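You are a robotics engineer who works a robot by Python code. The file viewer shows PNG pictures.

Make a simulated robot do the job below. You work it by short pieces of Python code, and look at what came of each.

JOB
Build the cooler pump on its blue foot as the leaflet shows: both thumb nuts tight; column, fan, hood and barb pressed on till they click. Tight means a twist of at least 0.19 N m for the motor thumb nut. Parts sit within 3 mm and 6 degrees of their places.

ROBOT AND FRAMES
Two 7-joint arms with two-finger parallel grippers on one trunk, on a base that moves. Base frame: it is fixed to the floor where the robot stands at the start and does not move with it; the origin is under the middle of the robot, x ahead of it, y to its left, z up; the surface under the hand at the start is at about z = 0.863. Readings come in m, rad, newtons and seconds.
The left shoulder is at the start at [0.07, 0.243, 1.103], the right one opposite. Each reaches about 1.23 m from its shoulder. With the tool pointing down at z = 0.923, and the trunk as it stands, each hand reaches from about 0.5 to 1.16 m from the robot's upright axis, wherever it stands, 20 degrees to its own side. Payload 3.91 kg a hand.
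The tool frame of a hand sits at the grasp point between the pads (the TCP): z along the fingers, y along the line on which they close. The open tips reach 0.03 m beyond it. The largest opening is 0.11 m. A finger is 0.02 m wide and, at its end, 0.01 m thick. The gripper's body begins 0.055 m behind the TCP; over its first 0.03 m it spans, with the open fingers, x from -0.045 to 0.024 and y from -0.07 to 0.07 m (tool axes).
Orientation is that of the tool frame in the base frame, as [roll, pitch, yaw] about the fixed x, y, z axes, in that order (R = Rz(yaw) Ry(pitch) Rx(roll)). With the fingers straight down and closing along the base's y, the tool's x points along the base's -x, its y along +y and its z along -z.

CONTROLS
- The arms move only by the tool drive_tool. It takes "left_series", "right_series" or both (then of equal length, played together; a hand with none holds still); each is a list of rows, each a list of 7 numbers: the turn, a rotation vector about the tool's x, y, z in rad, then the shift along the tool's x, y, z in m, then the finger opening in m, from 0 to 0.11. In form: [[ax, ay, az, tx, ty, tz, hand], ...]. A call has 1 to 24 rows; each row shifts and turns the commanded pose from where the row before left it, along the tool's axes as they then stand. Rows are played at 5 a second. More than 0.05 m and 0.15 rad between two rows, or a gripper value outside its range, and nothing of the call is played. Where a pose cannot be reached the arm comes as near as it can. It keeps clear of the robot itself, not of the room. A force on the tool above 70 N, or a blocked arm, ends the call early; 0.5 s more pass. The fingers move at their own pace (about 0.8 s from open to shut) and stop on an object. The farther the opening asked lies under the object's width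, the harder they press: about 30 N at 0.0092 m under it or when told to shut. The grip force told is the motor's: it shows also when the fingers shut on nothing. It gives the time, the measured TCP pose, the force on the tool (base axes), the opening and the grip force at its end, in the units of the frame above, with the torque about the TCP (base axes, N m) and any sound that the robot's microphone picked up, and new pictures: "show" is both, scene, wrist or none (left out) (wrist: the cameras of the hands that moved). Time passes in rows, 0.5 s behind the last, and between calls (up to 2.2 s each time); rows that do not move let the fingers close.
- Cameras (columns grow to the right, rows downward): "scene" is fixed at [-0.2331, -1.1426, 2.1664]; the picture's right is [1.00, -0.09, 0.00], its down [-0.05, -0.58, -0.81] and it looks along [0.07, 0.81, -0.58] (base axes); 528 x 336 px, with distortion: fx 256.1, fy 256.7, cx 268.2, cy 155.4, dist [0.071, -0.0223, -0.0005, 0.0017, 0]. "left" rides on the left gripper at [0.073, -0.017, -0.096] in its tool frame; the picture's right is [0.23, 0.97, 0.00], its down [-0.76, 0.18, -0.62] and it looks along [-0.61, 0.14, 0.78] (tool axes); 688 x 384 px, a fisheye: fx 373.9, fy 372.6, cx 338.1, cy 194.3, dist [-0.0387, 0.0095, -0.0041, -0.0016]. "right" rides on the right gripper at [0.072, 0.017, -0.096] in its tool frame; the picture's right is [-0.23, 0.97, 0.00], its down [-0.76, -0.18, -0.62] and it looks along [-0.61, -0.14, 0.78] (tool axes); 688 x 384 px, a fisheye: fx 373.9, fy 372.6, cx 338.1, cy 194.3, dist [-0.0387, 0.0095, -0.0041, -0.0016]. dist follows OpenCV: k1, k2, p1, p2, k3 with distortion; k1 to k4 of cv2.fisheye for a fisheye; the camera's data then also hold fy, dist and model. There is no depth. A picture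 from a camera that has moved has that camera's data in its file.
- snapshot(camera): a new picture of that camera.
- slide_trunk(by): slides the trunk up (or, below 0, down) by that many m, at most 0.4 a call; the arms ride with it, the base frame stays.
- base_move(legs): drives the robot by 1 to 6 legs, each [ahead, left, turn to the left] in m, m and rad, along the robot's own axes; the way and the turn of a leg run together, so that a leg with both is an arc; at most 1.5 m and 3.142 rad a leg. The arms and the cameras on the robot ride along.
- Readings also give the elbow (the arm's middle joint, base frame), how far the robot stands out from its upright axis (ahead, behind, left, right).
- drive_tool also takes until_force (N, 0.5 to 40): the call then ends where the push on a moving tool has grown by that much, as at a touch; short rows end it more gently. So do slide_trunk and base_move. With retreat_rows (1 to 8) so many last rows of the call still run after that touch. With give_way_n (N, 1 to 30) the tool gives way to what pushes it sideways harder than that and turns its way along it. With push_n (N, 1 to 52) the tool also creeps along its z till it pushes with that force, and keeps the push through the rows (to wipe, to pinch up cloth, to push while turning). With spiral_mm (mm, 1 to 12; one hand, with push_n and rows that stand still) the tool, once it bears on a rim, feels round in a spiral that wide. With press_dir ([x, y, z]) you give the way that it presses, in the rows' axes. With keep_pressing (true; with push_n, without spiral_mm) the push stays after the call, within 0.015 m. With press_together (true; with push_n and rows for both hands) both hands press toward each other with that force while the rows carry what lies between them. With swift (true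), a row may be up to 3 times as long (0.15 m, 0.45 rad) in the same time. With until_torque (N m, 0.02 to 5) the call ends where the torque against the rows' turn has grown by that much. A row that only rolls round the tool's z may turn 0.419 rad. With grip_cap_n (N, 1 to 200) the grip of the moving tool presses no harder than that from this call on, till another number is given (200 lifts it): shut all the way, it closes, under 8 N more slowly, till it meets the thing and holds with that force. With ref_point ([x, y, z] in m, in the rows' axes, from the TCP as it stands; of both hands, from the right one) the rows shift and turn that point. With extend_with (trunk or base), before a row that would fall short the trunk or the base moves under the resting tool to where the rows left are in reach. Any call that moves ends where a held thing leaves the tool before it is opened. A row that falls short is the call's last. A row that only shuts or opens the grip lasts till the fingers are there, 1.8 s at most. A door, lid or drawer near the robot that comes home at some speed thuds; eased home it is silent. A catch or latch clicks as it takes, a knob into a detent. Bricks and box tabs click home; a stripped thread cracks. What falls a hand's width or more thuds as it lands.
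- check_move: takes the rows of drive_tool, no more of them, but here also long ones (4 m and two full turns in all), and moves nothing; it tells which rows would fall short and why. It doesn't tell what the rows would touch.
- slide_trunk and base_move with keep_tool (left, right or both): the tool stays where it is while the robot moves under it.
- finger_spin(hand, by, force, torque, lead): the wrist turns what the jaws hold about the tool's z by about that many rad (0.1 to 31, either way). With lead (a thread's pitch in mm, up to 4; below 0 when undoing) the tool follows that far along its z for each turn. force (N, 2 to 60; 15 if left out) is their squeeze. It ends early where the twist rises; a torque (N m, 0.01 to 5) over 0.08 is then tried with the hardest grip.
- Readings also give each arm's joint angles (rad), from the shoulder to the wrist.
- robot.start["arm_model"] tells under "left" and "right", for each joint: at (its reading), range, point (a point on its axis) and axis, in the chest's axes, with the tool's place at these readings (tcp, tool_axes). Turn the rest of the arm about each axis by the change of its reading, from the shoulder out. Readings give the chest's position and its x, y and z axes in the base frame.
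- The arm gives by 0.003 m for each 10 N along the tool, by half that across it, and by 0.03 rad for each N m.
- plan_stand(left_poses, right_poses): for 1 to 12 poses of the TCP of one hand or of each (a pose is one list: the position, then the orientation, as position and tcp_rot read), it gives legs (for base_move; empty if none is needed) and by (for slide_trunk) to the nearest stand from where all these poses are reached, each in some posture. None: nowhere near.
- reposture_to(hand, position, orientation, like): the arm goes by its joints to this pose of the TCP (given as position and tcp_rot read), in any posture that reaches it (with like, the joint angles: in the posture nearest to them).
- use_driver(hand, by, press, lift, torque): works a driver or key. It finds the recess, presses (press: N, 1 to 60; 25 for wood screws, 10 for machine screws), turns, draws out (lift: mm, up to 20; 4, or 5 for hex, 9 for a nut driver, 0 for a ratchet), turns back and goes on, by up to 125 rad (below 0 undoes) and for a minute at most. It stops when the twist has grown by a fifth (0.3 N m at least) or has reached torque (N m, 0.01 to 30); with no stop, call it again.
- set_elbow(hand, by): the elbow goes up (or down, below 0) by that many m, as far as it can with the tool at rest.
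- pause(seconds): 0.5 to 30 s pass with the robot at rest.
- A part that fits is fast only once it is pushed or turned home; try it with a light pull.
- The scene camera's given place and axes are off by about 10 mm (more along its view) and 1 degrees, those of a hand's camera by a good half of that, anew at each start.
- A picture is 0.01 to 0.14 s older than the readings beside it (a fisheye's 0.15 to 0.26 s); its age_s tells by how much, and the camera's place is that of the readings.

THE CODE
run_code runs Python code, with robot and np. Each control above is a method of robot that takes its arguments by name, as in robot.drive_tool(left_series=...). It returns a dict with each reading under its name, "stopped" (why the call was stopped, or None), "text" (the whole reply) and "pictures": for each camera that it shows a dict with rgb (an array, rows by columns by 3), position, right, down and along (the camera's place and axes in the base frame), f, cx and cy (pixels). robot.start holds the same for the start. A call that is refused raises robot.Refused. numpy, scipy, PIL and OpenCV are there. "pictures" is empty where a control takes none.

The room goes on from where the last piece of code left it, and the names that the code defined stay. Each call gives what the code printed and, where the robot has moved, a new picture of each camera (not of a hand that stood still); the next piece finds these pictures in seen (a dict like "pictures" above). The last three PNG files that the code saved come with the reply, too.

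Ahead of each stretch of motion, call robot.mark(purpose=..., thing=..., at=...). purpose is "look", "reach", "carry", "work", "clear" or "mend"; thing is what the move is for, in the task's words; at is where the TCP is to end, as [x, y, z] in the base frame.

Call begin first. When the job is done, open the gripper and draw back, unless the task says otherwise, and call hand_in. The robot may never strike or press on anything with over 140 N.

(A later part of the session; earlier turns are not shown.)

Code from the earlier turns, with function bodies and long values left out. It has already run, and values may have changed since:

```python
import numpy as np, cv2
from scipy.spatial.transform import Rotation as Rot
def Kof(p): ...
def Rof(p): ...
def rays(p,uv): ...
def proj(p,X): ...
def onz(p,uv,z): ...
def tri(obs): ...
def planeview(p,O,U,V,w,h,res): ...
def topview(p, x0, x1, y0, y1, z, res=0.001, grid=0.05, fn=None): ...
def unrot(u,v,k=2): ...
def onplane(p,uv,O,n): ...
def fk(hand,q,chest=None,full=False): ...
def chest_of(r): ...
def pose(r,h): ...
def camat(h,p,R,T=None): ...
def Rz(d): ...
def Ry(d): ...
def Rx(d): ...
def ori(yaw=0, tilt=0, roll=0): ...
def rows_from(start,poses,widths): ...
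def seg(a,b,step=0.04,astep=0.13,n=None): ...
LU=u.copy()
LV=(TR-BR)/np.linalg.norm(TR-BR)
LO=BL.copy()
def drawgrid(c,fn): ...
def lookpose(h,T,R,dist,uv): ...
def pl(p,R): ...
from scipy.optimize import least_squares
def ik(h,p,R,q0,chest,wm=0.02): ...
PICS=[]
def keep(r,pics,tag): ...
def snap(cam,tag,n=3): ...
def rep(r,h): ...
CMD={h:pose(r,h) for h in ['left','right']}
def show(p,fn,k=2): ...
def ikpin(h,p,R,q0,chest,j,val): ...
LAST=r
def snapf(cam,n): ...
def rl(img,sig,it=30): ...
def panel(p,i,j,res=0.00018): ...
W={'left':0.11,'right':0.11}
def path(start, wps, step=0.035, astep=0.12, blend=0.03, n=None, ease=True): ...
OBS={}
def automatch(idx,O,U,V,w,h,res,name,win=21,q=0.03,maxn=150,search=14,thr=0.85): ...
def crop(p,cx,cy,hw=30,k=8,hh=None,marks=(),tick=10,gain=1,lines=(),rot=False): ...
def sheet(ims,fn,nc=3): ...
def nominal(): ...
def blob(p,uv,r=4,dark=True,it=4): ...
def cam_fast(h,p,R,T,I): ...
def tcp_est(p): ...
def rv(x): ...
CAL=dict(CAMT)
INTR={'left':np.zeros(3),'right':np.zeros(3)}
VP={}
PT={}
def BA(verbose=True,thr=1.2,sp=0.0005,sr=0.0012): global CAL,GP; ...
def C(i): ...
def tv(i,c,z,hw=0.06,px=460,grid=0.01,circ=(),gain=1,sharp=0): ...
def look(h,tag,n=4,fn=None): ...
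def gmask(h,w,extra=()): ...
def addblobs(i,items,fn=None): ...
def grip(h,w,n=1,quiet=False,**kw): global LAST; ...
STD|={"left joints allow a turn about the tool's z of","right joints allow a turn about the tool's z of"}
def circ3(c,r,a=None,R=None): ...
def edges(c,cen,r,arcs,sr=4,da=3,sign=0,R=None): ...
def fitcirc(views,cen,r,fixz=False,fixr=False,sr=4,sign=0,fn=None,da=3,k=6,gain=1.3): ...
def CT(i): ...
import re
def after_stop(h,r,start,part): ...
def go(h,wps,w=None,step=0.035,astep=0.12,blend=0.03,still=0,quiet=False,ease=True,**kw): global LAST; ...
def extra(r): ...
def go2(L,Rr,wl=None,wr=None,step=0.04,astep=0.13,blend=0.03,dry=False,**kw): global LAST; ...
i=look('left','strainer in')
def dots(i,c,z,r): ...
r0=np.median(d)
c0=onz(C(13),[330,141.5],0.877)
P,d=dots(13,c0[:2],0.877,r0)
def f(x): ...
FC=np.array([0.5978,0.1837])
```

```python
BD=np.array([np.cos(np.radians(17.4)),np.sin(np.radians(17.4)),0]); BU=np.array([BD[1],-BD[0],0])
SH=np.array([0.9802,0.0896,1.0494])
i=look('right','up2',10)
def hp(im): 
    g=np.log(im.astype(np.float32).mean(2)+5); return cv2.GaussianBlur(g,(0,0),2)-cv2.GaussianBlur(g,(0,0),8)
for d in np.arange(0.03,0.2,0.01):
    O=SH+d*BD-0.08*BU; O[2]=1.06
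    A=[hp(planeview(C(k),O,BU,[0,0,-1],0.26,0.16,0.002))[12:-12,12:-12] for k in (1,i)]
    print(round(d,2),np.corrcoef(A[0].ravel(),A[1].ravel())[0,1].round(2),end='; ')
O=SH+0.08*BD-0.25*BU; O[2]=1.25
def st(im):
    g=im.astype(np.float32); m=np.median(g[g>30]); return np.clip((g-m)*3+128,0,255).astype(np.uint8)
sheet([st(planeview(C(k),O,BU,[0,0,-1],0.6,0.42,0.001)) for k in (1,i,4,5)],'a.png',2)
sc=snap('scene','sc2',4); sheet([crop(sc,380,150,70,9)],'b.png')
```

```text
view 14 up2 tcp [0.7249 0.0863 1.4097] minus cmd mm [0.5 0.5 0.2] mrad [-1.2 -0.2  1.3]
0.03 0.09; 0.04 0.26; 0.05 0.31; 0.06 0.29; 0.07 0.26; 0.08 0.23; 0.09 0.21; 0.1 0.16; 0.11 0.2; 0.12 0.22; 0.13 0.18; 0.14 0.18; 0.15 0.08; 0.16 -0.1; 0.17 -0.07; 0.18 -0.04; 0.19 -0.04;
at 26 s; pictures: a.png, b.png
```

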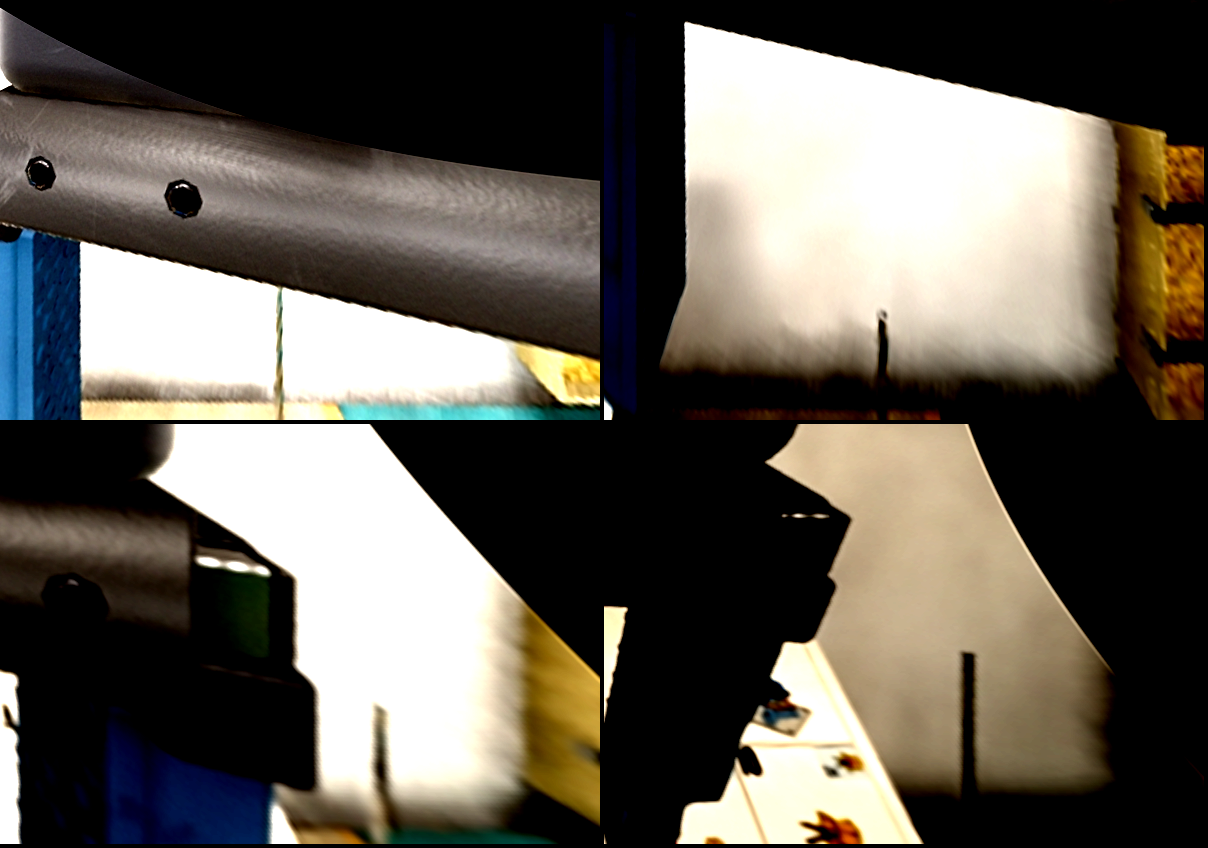

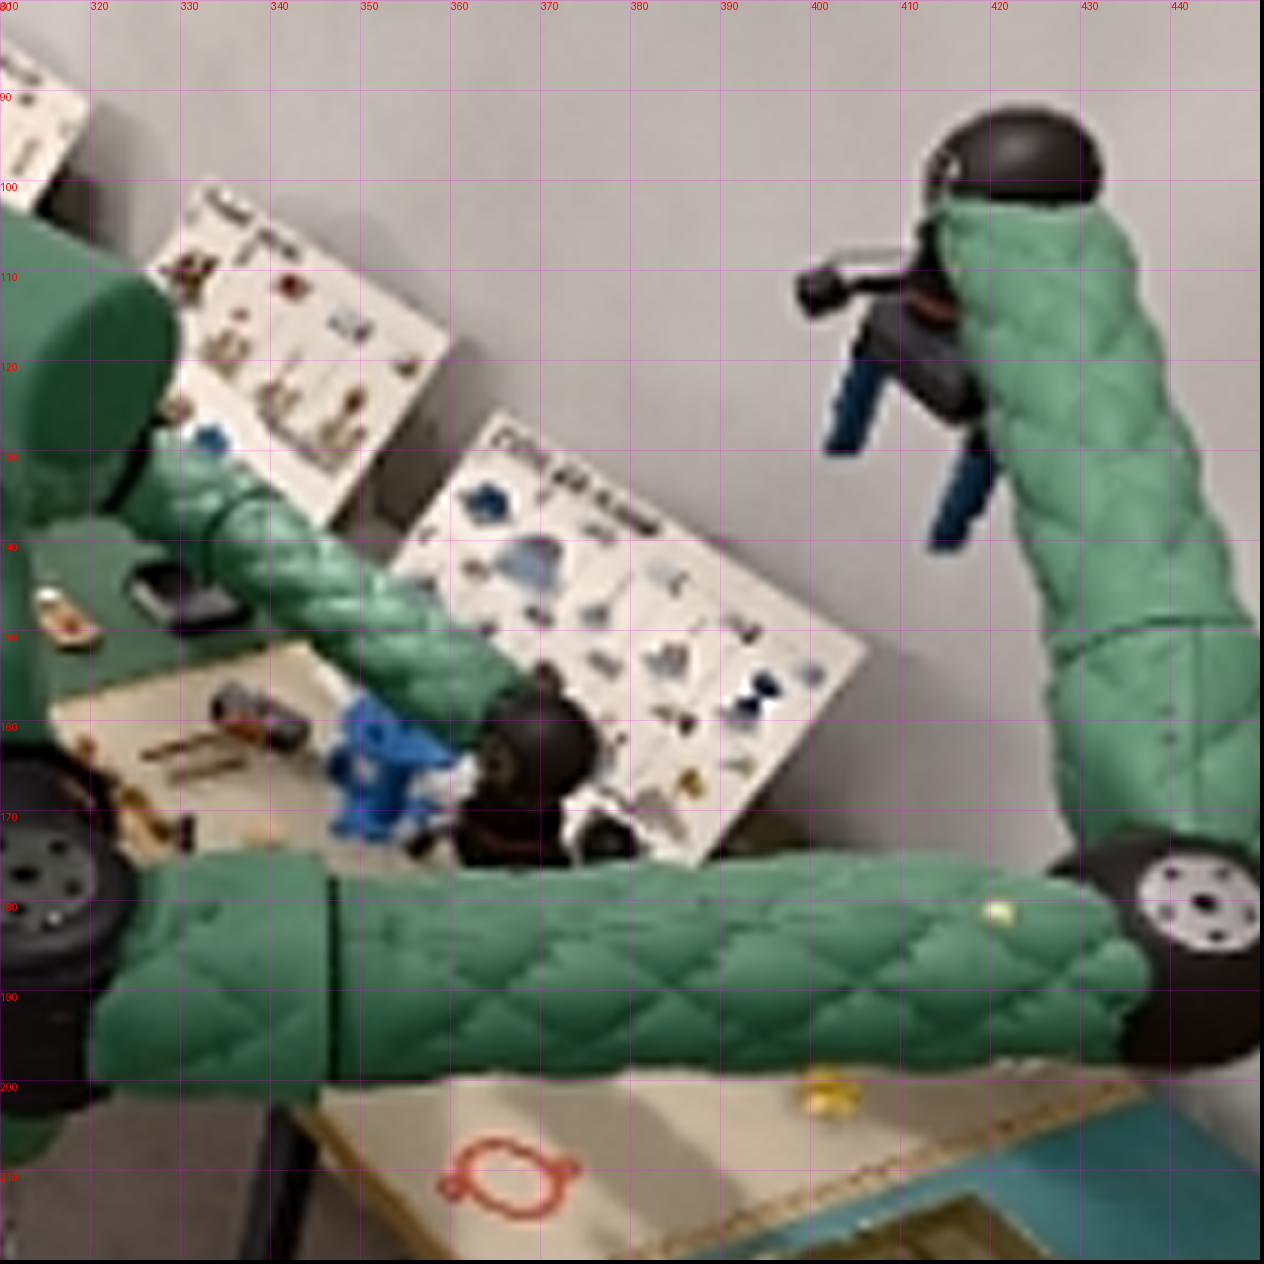

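```python
for uv in [unrot(655,306),unrot(385,415)]: print((onz(C(1),uv,0.863)-SH)@BD)
print('stud far top',tri([(C(5),unrot(992,640)),(C(4),unrot(1028,556))]),'near',tri([(C(2),unrot(1240,467)),(C(4),unrot(1054,641))]))
pW=np.array([0.595,0.425,1.10]); RW=ori(-73.4,0)
for pW,RW in [(np.array([0.595,0.425,1.10]),ori(-73.4,0)),(np.array([0.565,0.42,1.10]),ori(-84,0))]:
    c=cam_fast('left',pW,RW,CAL,INTR['left']); print(proj(c,[[*FC,0.893],[*FC,1.067],[0.5838,0.2276,0.9],[0.6118,0.1398,0.9]]))
pre=SH-0.045*BD+[0,0,0.02]
ps=go2([([0.595,0.186,1.0],None),([0.58,0.26,1.10],ori(-40)),(pW,RW)],[(pre-0.04*BD+[0,-0.01,0.12],ori(15,4)),(pre,ori(17,4))],wl=0.11,wr=0.035,dry=True)
```

```text
0.06470132629598152
0.07169425599095525
stud far top (array([0.6367, 0.4218, 1.0186]), [[0.4, -0.0], [-0.2, 0.0]]) near (array([0.5809, 0.3955, 1.0062]), [[0.3, 0.4], [-0.2, -0.3]])
[[236.6223 225.4918]
 [203.1085 358.6497]
 [236.3166 199.7062]
 [235.0709 255.3411]]
[[297.66   240.0549]
 [284.4486 375.4523]
 [294.8977 215.2187]
 [299.3214 269.2386]]
rows 14 min TCP gap 0.36290596491141214
every row is in reach
at 26 s; pictures: scene
```

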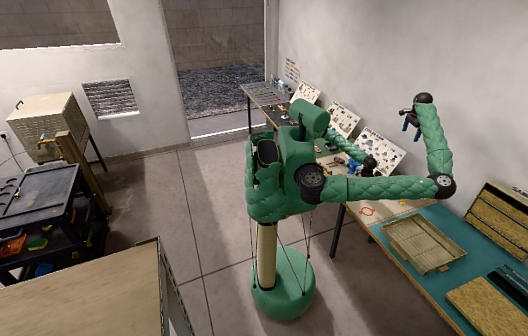

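```python
def go2(L,Rr,wl=None,wr=None,step=0.04,astep=0.13,blend=0.03,dry=False,wfrom=0,**kw):
    global LAST
    wp={h:[(np.array(p,float),CMD[h][1] if R is None else R) for p,R in x] for h,x in (('left',L),('right',Rr)) if x}
    n=max(len(path(CMD[h],wp[h],step,astep,blend)) for h in wp); assert n<=24,n
    ps={h:path(CMD[h],wp[h],step,astep,blend,n=n) for h in wp}
    if len(wp)==2: print('rows',n,'min TCP gap',min(np.linalg.norm(a[0]-b[0]) for a,b in zip(ps['left'],ps['right'])))
    ww={'left':W['left'] if wl is None else wl,'right':W['right'] if wr is None else wr}
    rows={h+'_series':rows_from(CMD[h],ps[h],[W[h]]*wfrom+[ww[h]]*(n-wfrom)) for h in wp}
    if dry: print(robot.check_move(**rows)['text']); return ps
    W.update(ww); r=robot.drive_tool(**rows,**kw); LAST=r
    for h in wp:
        CMD[h]=ps[h][-1] if not r['stopped'] else pose(r,h); rep(r,h)
    extra(r); return r
pW,RW=np.array([0.605,0.42,1.10]),ori(-73.4,0)
pre=SH-0.03*BD+[0,0,0.03]
robot.mark(purpose='reach',thing='impeller shaft',at=[float(x) for x in SH-[0,0,0.005]])
r=go2([([0.595,0.186,1.0],None),([0.58,0.26,1.10],ori(-40)),(pW,RW)],[(pre-0.04*BD+[0,-0.01,0.12],ori(15,2)),(pre,ori(17,2))],wl=0.10,wr=0.035,wfrom=3)
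i=look('right','near shaft',fn='a.png'); j=look('left','over column',fn='b.png')
```

```text
rows 12 min TCP gap 0.37287704133420935
t 29.7 stop None pos [0.6045, 0.4192, 1.0996] rot [-3.139, -0.002, 1.862] F [0.6, -0.6, -1.0] M [-0.02, -0.01, -0.01] w 0.0995 g 0.0 q [1.166, 1.319, -1.171, 2.176, 1.485, -1.632, -0.445]
t 29.7 stop None pos [0.9507, 0.0778, 1.0818] rot [3.141, 0.032, -2.845] F [-0.5, -0.1, 0.0] M [-0.01, -0.02, 0.02] w 0.0354 g 0.0 q [1.538, 0.194, -1.6, 1.133, -1.611, 1.489, -2.496]
view 16 near shaft tcp [0.9502 0.0779 1.0816] minus cmd mm [-1.3 -2.7  2.2] mrad [0.1 0.8 0.7]
view 17 over column tcp [0.6049 0.4197 1.0998] minus cmd mm [-0.1 -0.3 -0.2] mrad [0.9 2.4 2. ]
at 30 s; pictures: scene, right, left, a.png, b.png
```

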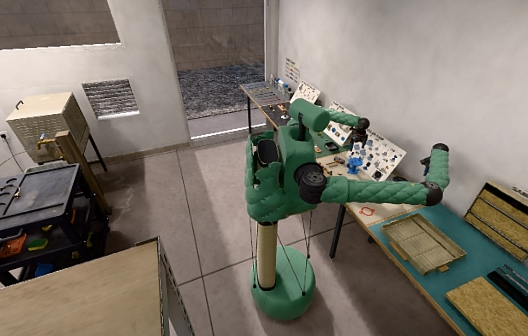

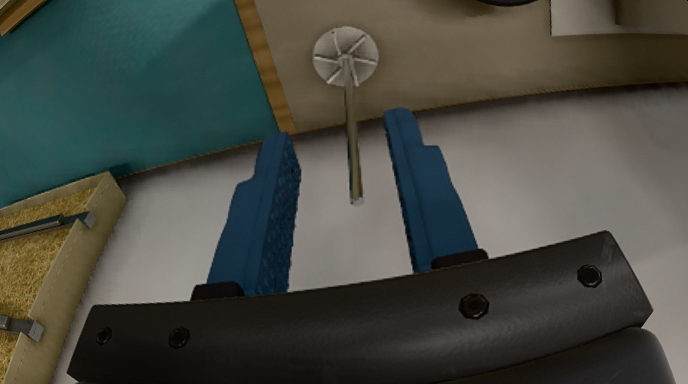

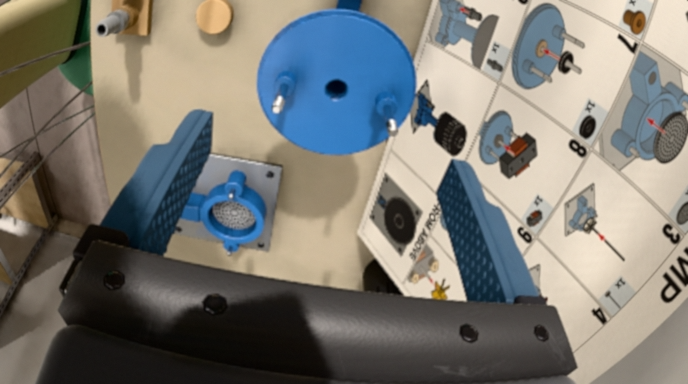

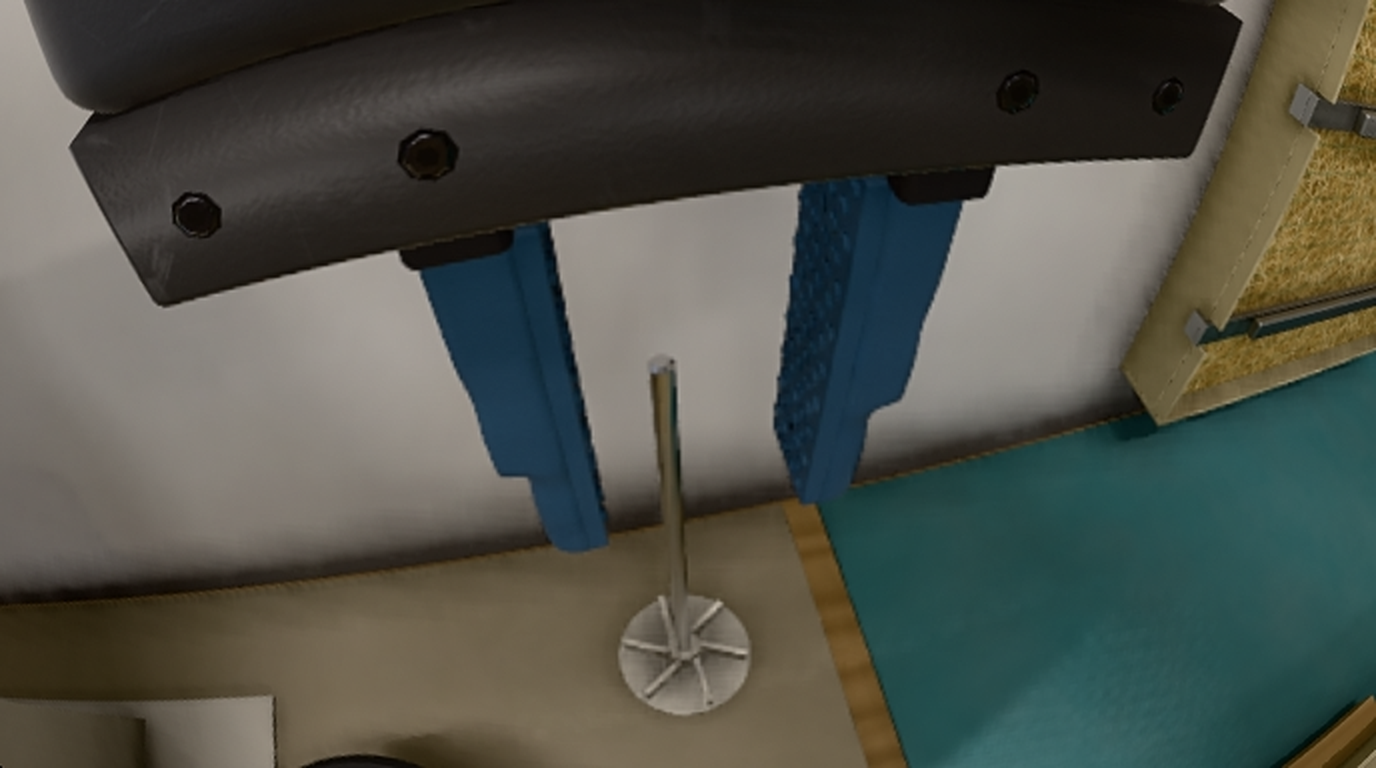

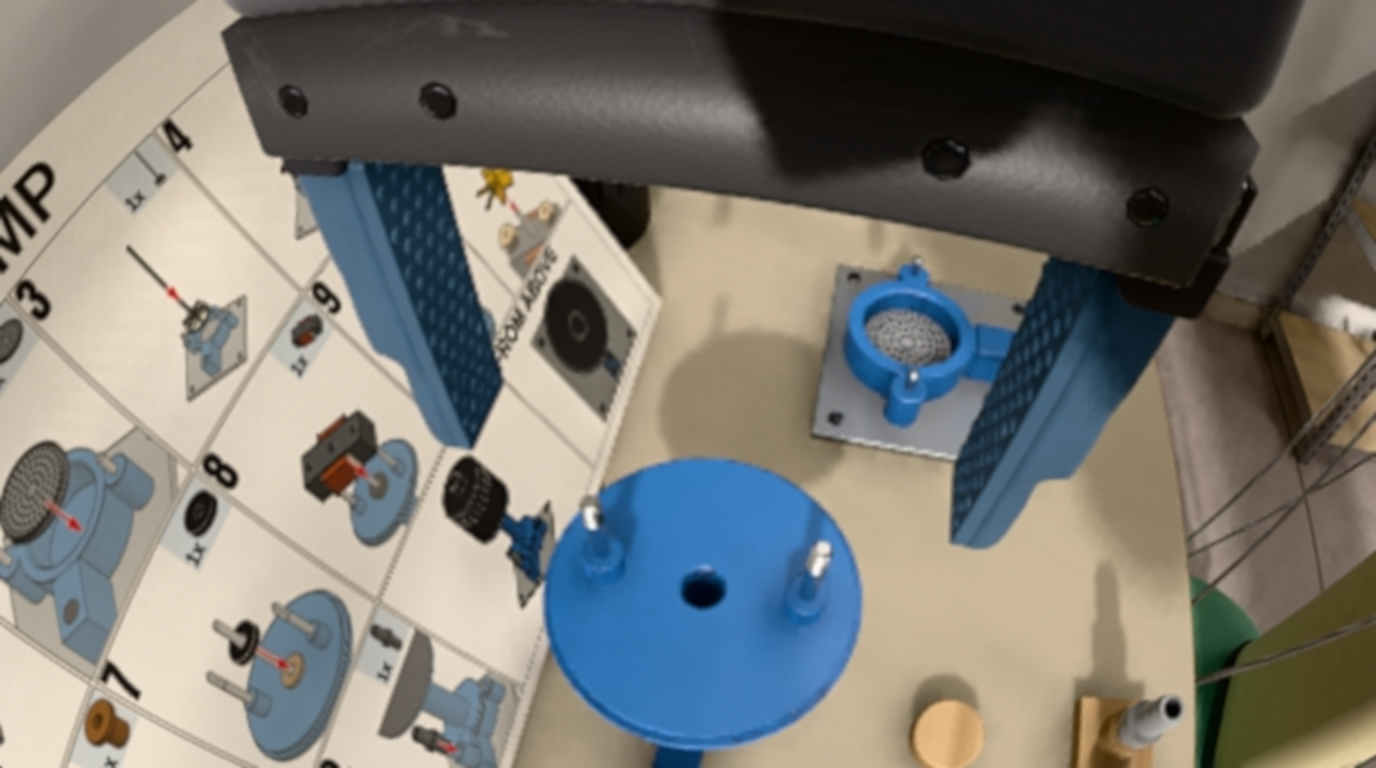

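```python
PICS[16]['mask']=gmask('right',0.0354); PICS[17]['mask']=gmask('left',0.1)
for n in [n for n in OBS if n.startswith('lf')]: del OBS[n]
print(automatch([17,5,10,1,2,3,4],LO+0.32*LV-0.02*LU+[-0.004,0,0],LU,-LV,0.46,0.34,0.0008,'lf',search=18))
OBS['pl_br']={13:np.array([243.0,205.8])}
ims=addblobs(17,[('col_c',None,14),('pl_bl',None,6),('pl_br',(261,245),5)])
ims+=[crop(PICS[16],357,201,14,12,gain=1.5,marks=proj(C(16),SH)),crop(PICS[13],243,206,14,12,marks=[OBS['pl_br'][13]])]
sheet(ims,'a.png',5)
print(fitcirc([(16,[(0,357)])],[0.9805,0.0893,0.866],0.027,sr=5,fixz=True,fn='b.png'))
```

```text
302
circle [0.9817 0.0877 0.866  0.0282] n [117] rms px 0.42
[0.9817 0.0877 0.866  0.0282]
at 30 s; pictures: a.png, b.png
```

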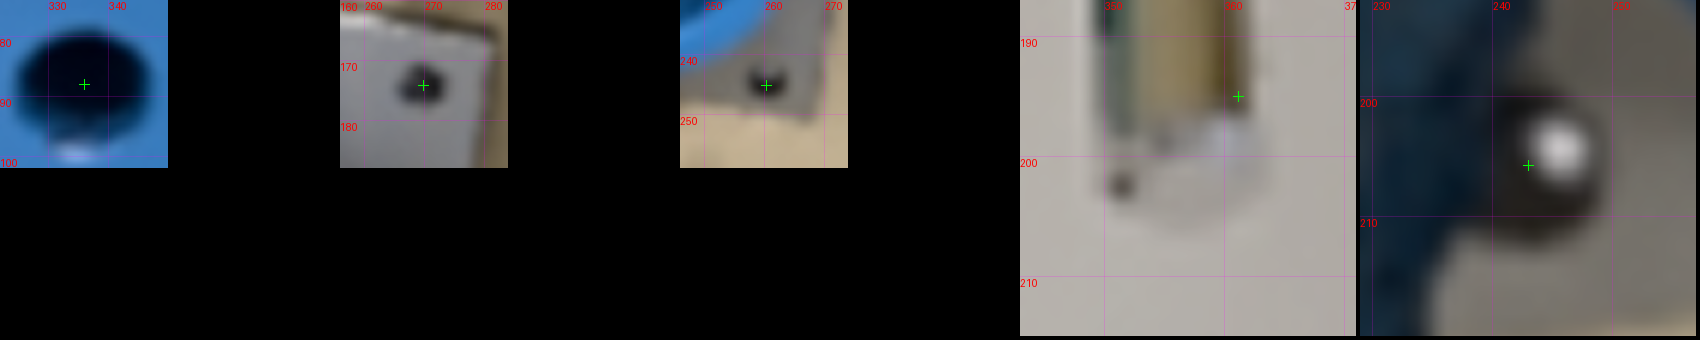

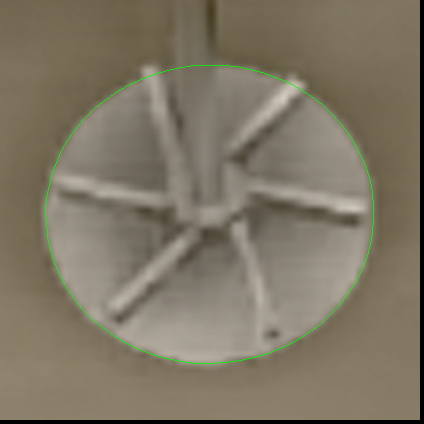

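```python
OBS['sh_top'][16]=np.array([356.3,201.0]); OBS['col_c'][17]=np.array([335.8,88.6]); OBS['pl_br'][17]=np.array([260.5,244.6])
OBS['imp']={}
for k,a in [(1,[(70,290)]),(3,[(0,357)]),(16,[(0,357)])]:
    x=fitcirc([(k,a)],[0.981,0.0885,0.865],0.028,sr=3,fixz=True); OBS['imp'][k]=proj(C(k),x[:3])[0]
BA()
for n in ['sh_top','imp','col_c','pl_bl','pl_br','pl_fr']: print(n,PT[n])
print(onz(C(16),OBS['sh_top'][16],PT['sh_top'][0][2]),VP[16][0],CMD['right'][0])
```

```text
circle [0.9805 0.0893 0.865  0.0275] n [71] rms px 0.61
circle [0.981  0.0893 0.865  0.0282] n [120] rms px 0.49
circle [0.982  0.0877 0.865  0.0283] n [117] rms px 0.42
n 600 rms 0.17833757988270718
left t [ 0.0807 -0.0153 -0.1006] d [ 0.0093  0.0013 -0.0041 -0.0003 -0.0058  0.0042 -0.0002  0.4351  0.535 ] 
   sd [0.0004 0.0002 0.0011 0.0013 0.0013 0.0013 0.0007 0.5642 0.4364] 
   grip [ 0.6  0.2  0.5 -0.6  0.4 -0.5 -0.7  0.4 -0.2  0.1 -0.   0.3 -0.2 -0.3  0.1 -0.1]
right t [ 0.0718  0.0152 -0.094 ] d [-0.0009 -0.0011  0.0014 -0.0019 -0.0089 -0.003  -0.0005  0.4853  0.1774] 
   sd [0.0004 0.0002 0.0011 0.0021 0.0022 0.0018 0.0013 0.8408 0.7497] 
   grip [-0.4 -0.1  0.1  0.3  0.7  0.5  0.1 -0.3  0.  -0.1 -0.1  0.2  0.  -0.2 -0.2  0. ]
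g [-0.0001  0.0096  0.0554  0.0285  0.0232  0.0454 -0.0649  0.0233  0.0249 -0.0649] [0.0004 0.0001 0.0003 0.0012]
1 start 167 [ 0.3 -0.3 -0.5  0.   0.6 -0.4]
2 start 211 [-0.1  0.3 -0.  -0.2  0.6  0.5]
3 up 179 [-0.1  0.3  0.3 -1.  -0.2  0.4]
4 up 306 [-0.9 -0.3  1.3  0.6  0.7 -1.2]
5 leaflet 334 [ 0.5 -0.  -0.3 -0.3 -0.3 -0.2]
7 tray 97 [ 1.9  1.1  0.4 -0.3 -3.8  1.1]
8 over strainer 6 [ 0.4 -0.3  0.8 -0.5 -0.2  0.2]
9 strainer gripped 6 [-0.1 -0.1  0.  -0.4 -0.4 -0.5]
10 strainer over foot 62 [-0.3 -0.6 -0.1  1.3  1.3 -0.8]
11 strainer near foot 4 [-0.2 -0.7  0.7 -0.1  0.1 -0.2]
13 strainer in 6 [ 0.7  0.4 -0.7 -0.6 -0.2  0. ]
16 near shaft 2 [-0.7  0.4 -0.7  0.2  0.   0.1]
17 over column 120 [-0.6  0.  -1.  -0.1 -0.7  0.5]
sh_top (array([0.9827, 0.0882, 1.0494]), np.float64(0.8756947811191151))
imp (array([0.9819, 0.0883, 0.8652]), np.float64(0.26242421202147415))
col_c (array([0.6122, 0.4081, 0.9658]), np.float64(0.6418787012234938))
pl_bl (array([0.6175, 0.249 , 0.8687]), np.float64(0.27252522614114344))
pl_br (array([0.65  , 0.1387, 0.8694]), np.float64(0.04071340350607514))
pl_fr (array([0.5408, 0.1067, 0.8718]), np.float64(0.288957453613763))
[0.9829 0.0882 1.0494] [0.9496 0.0783 1.0809] [0.9516 0.0806 1.0794]
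at 30 s; pictures: none, as the robot has not moved
```

```python
r=go('right',[([0.9838,0.0900,1.040],None)],step=0.016)
r=grip('right',0.0,grip_cap_n=20)
i=look('right','shaft gripped')
x=fitcirc([(i,[(0,357)])],[0.982,0.0883,0.865],0.028,sr=4,fixz=True,fn='b.png')
```

```text
t 31.0 stop None pos [0.9839, 0.0885, 1.0411] rot [3.139, 0.03, -2.845] F [-0.3, 0.4, 1.6] M [0.0, -0.03, 0.02] w 0.0354 g 0.0 q [1.501, 0.117, -1.611, 0.967, -1.621, 1.454, -2.585]
   err mm [ 0.1 -1.5  1.1] deg [ 0.06  0.31 -0.  ]
t 33.1 stop None pos [0.9834, 0.0884, 1.0411] rot [-3.141, 0.032, -2.842] F [-0.1, 0.4, 0.7] M [0.0, 0.0, -0.01] w 0.0055 g 18.2 q [1.501, 0.119, -1.613, 0.969, -1.621, 1.454, -2.585]
    left_mean force : [0.07, 0.04, 0.01]
    right_mean force : [-0.05, 0.15, -0.19]
view 18 shaft gripped tcp [0.983  0.0876 1.041 ] minus cmd mm [-0.8 -2.4  1. ] mrad [-1.   2.6  1.6]
circle [0.9822 0.0869 0.865  0.0281] n [95] rms px 0.42
at 33 s; pictures: scene, right, b.png
```

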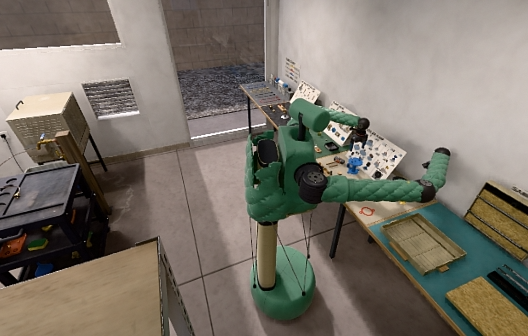

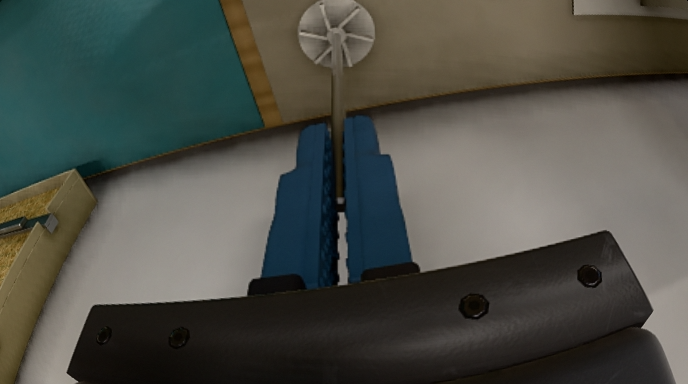

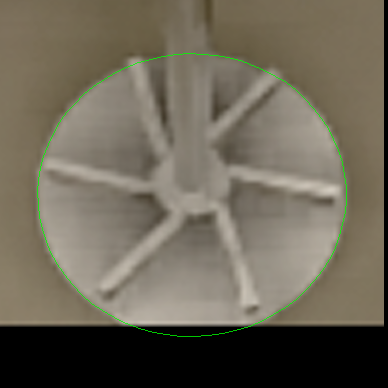

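```python
p,R=tcp_est(PICS[18]); IMP_T=R.T@(x[:3]-p); print(IMP_T)
robot.mark(purpose='carry',thing='impeller shaft',at=[0.598,0.184,1.058])
r=go('right',[([0.980,0.088,1.125],None),([0.84,0.07,1.14],None),([0.62,0.175,1.125],None),([0.5993,0.1855,1.085],None)],blend=0.025)
i=look('right','shaft over foot'); j=look('left','shaft over foot')
sheet([crop(PICS[i],338,50,90,6,hh=50,rot=True,gain=1.3),crop(PICS[j],235,225,45,8,rot=True)],'a.png',1)
```

```text
[ 0.0066 -0.0004  0.1758]
t 36.7 stop None pos [0.5968, 0.1837, 1.0882] rot [-3.141, 0.032, -2.842] F [-0.1, 0.5, -0.7] M [0.04, 0.01, -0.02] w 0.0055 g 18.1 q [1.559, 0.218, -1.623, 1.913, -1.641, 1.515, -1.74]
   err mm [-2.5 -1.8  3.2] deg [-0.08  0.15  0.16]
view 19 shaft over foot tcp [0.5973 0.1834 1.0885] minus cmd mm [-2.  -2.1  3.5] mrad [-1.7  3.   2. ]
view 20 shaft over foot tcp [0.6049 0.419  1.0995] minus cmd mm [-0.1 -1.  -0.5] mrad [0.7 3.4 0.6]
at 37 s; pictures: scene, right, a.png
```

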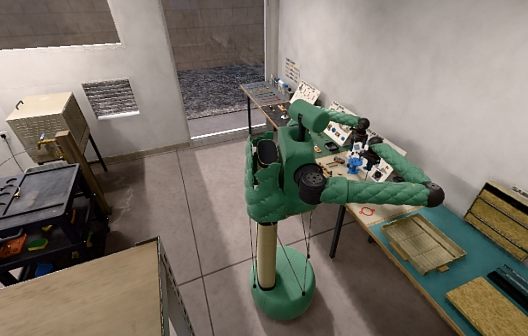

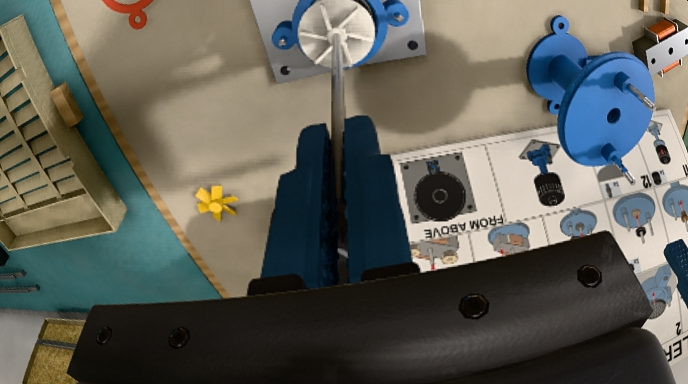

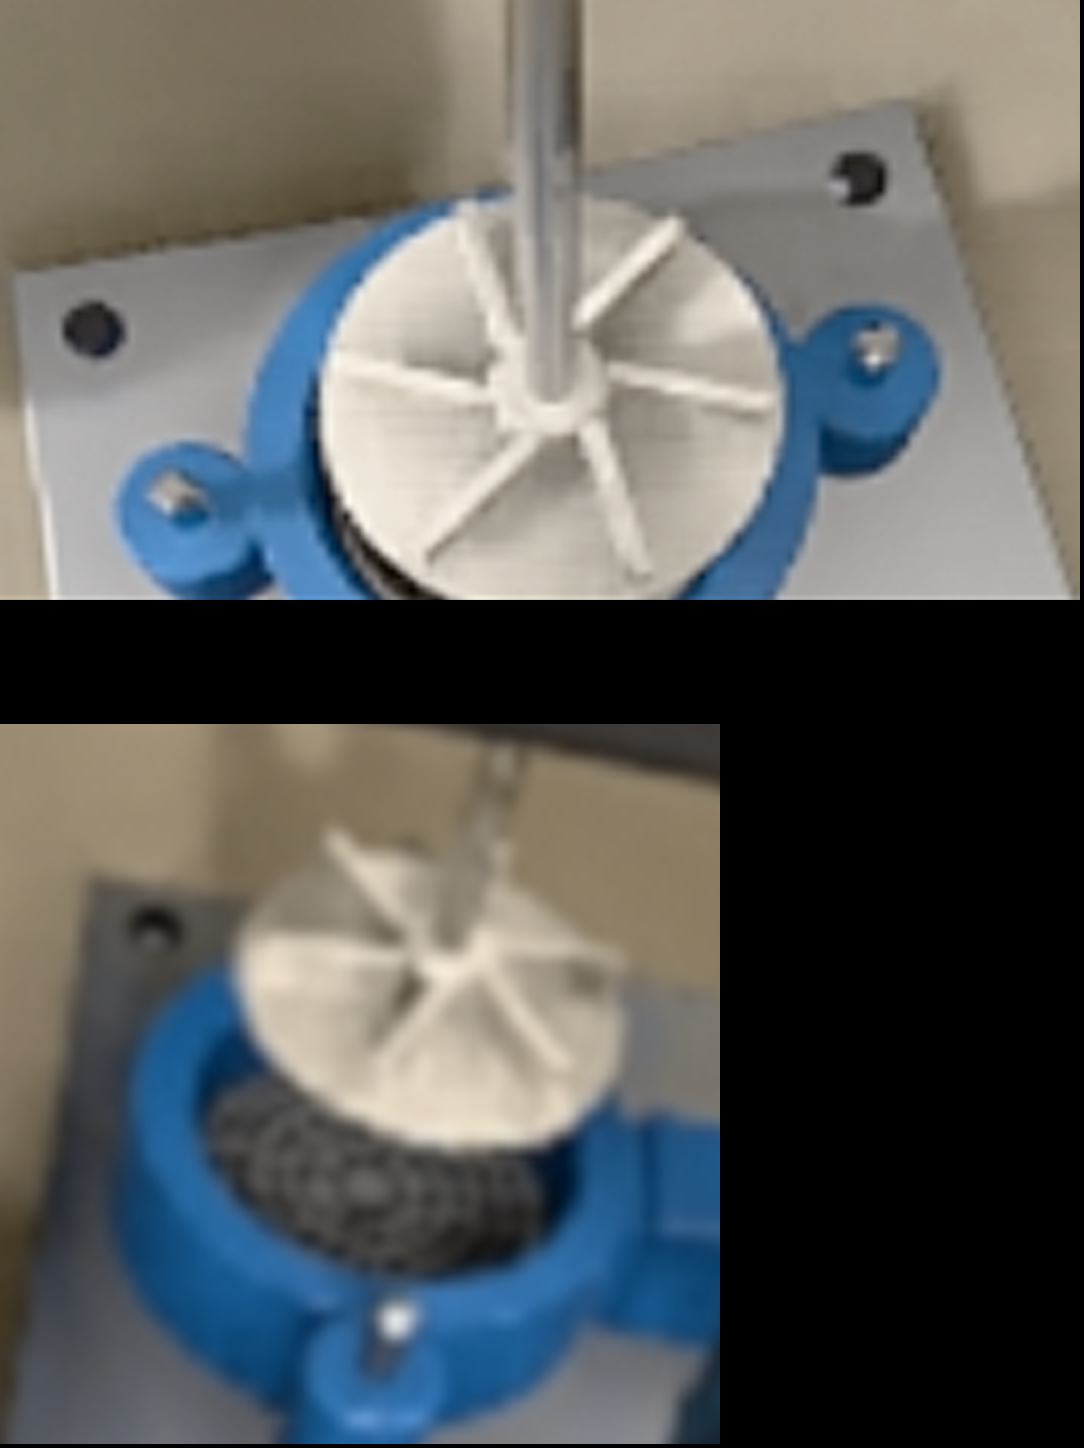

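```python
PICS[19]['mask']=gmask('right',0.0055)
for n in [n for n in OBS if n.startswith('lf')]: del OBS[n]
print(automatch([19,17,5,10,1,2,3,4],LO+0.32*LV-0.02*LU+[-0.004,0,0],LU,-LV,0.46,0.34,0.0008,'lf',search=18))
ims=addblobs(19,[('col_c',None,10),('pl_bl',None,8),('pl_br',None,7),('ear_n',None,4),('gk_far',None,4,False),('st_c',None,5),('st_r',None,4)])
OBS['pl_br'][19]=np.array([428-859/6-.1,100-179/6-.1])
sheet(ims,'a.png',7)
BA(False); VP[20]=VP[17]
for n in ['col_c','pl_bl','pl_br','ear_n','gk_far','st_c','st_r']: print(n,PT[n])
FO=fitcirc([(13,[(-50,50),(130,185),(215,260)]),(10,[(130,185),(215,270)]),(8,[(-30,60)]),(17,[(-55,15),(220,270)]),(19,[(35,90)])],[0.5977,0.1838,0.8935],0.0378,sr=3,fn='b.png')
x=fitcirc([(19,[(40,150),(235,345)]),(20,[(20,190)])],[0.597,0.183,0.912],0.028,sr=4,fn='c.png',sign=-1)
print(VP[19][0],VP[19][0]+VP[19][1]@IMP_T)
```

```text
342
col_c (array([0.612 , 0.4081, 0.9658]), np.float64(0.6496868889356903))
pl_bl (array([0.6173, 0.2492, 0.8688]), np.float64(0.38757859992179117))
pl_br (array([0.65  , 0.1389, 0.8693]), np.float64(0.1068234272420244))
ear_n (array([0.5682, 0.3947, 0.868 ]), np.float64(0.41865847242125165))
gk_far (array([ 0.5942, -0.0039,  0.8649]), np.float64(0.273918671937958))
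st_c (array([0.5434, 0.5493, 0.888 ]), np.float64(0.19648658760225174))
st_r (array([0.5646, 0.523 , 0.8879]), np.float64(0.2035342301779302))
circle [0.5992 0.1835 0.8921 0.038 ] n [66, 36, 30, 41, 19] rms px 0.41
circle [0.5992 0.1812 0.9156 0.0282] n [74, 57] rms px 0.36
[0.6    0.182  1.0913] [0.5994 0.1813 0.9154]
at 37 s; pictures: a.png, b.png, c.png
```

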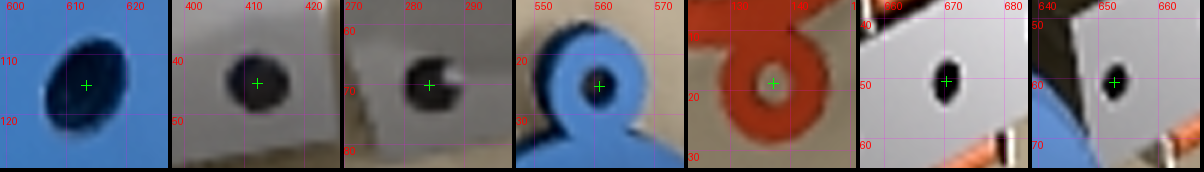

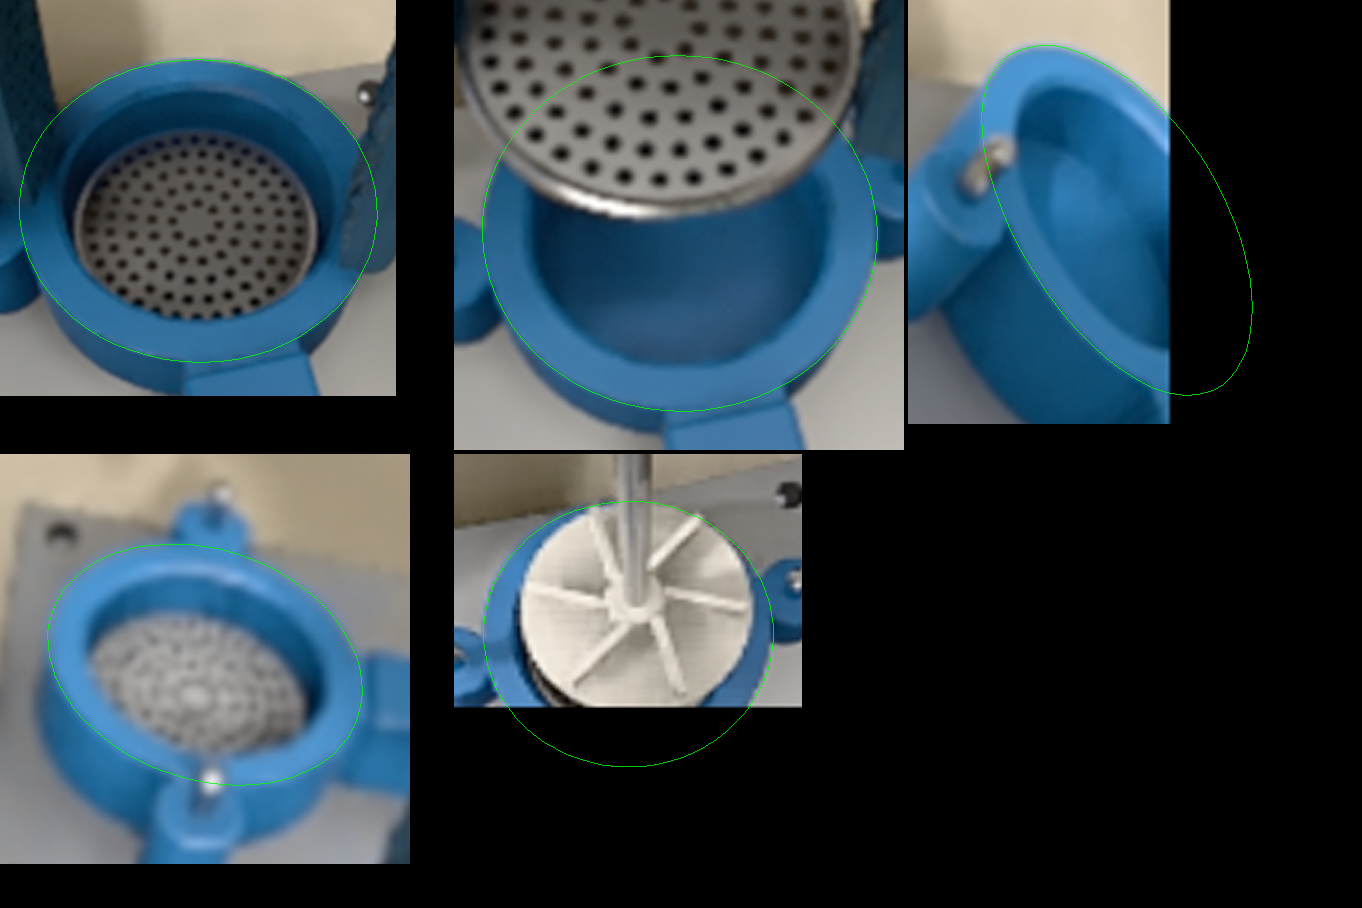

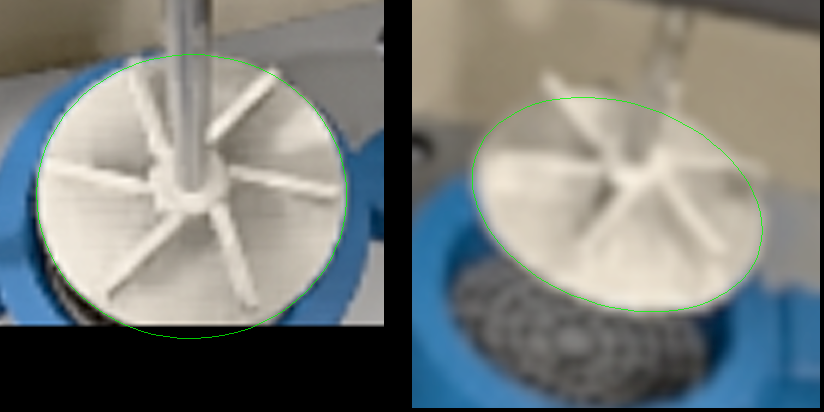

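```python
c0=CMD['right'][0]+[0,0.0023,0]
r=go('right',[(c0-[0,0,0.008],None),(c0-[0,0,0.040],None)],step=0.004,blend=0.002,until_force=3)
i=look('right','shaft down'); j=look('left','shaft down'); VP[j]=VP[17]
sheet([crop(PICS[i],338,50,90,6,hh=50,rot=True,gain=1.3),crop(PICS[j],235,225,45,8,rot=True)],'a.png',1)
```

```text
t 38.5 stop stopped in row 7 (right hand): the force on the tool changed by as much as was asked; the commanded pose now lies on the row's line, as far along as the tool got pos [0.5988, 0.1872, 1.0699] rot [-3.141, 0.032, -2.842] F [0.1, -0.2, -0.1] M [-0.02, 0.01, 0.0] w 0.0055 g 18.3 q [1.541, 0.209, -1.639, 1.902, -1.662, 1.501, -1.742]
   err mm [-0.5 -0.6 24.9] deg [-0.08  0.15  0.16]
view 21 shaft down tcp [0.5987 0.1871 1.0707] minus cmd mm [-0.6 -0.7  0.8] mrad [-2.1  2.5  2.3]
view 22 shaft down tcp [0.6048 0.4194 1.0994] minus cmd mm [-0.2 -0.6 -0.6] mrad [0.6 3.5 0.8]
at 39 s; pictures: scene, right, a.png
```

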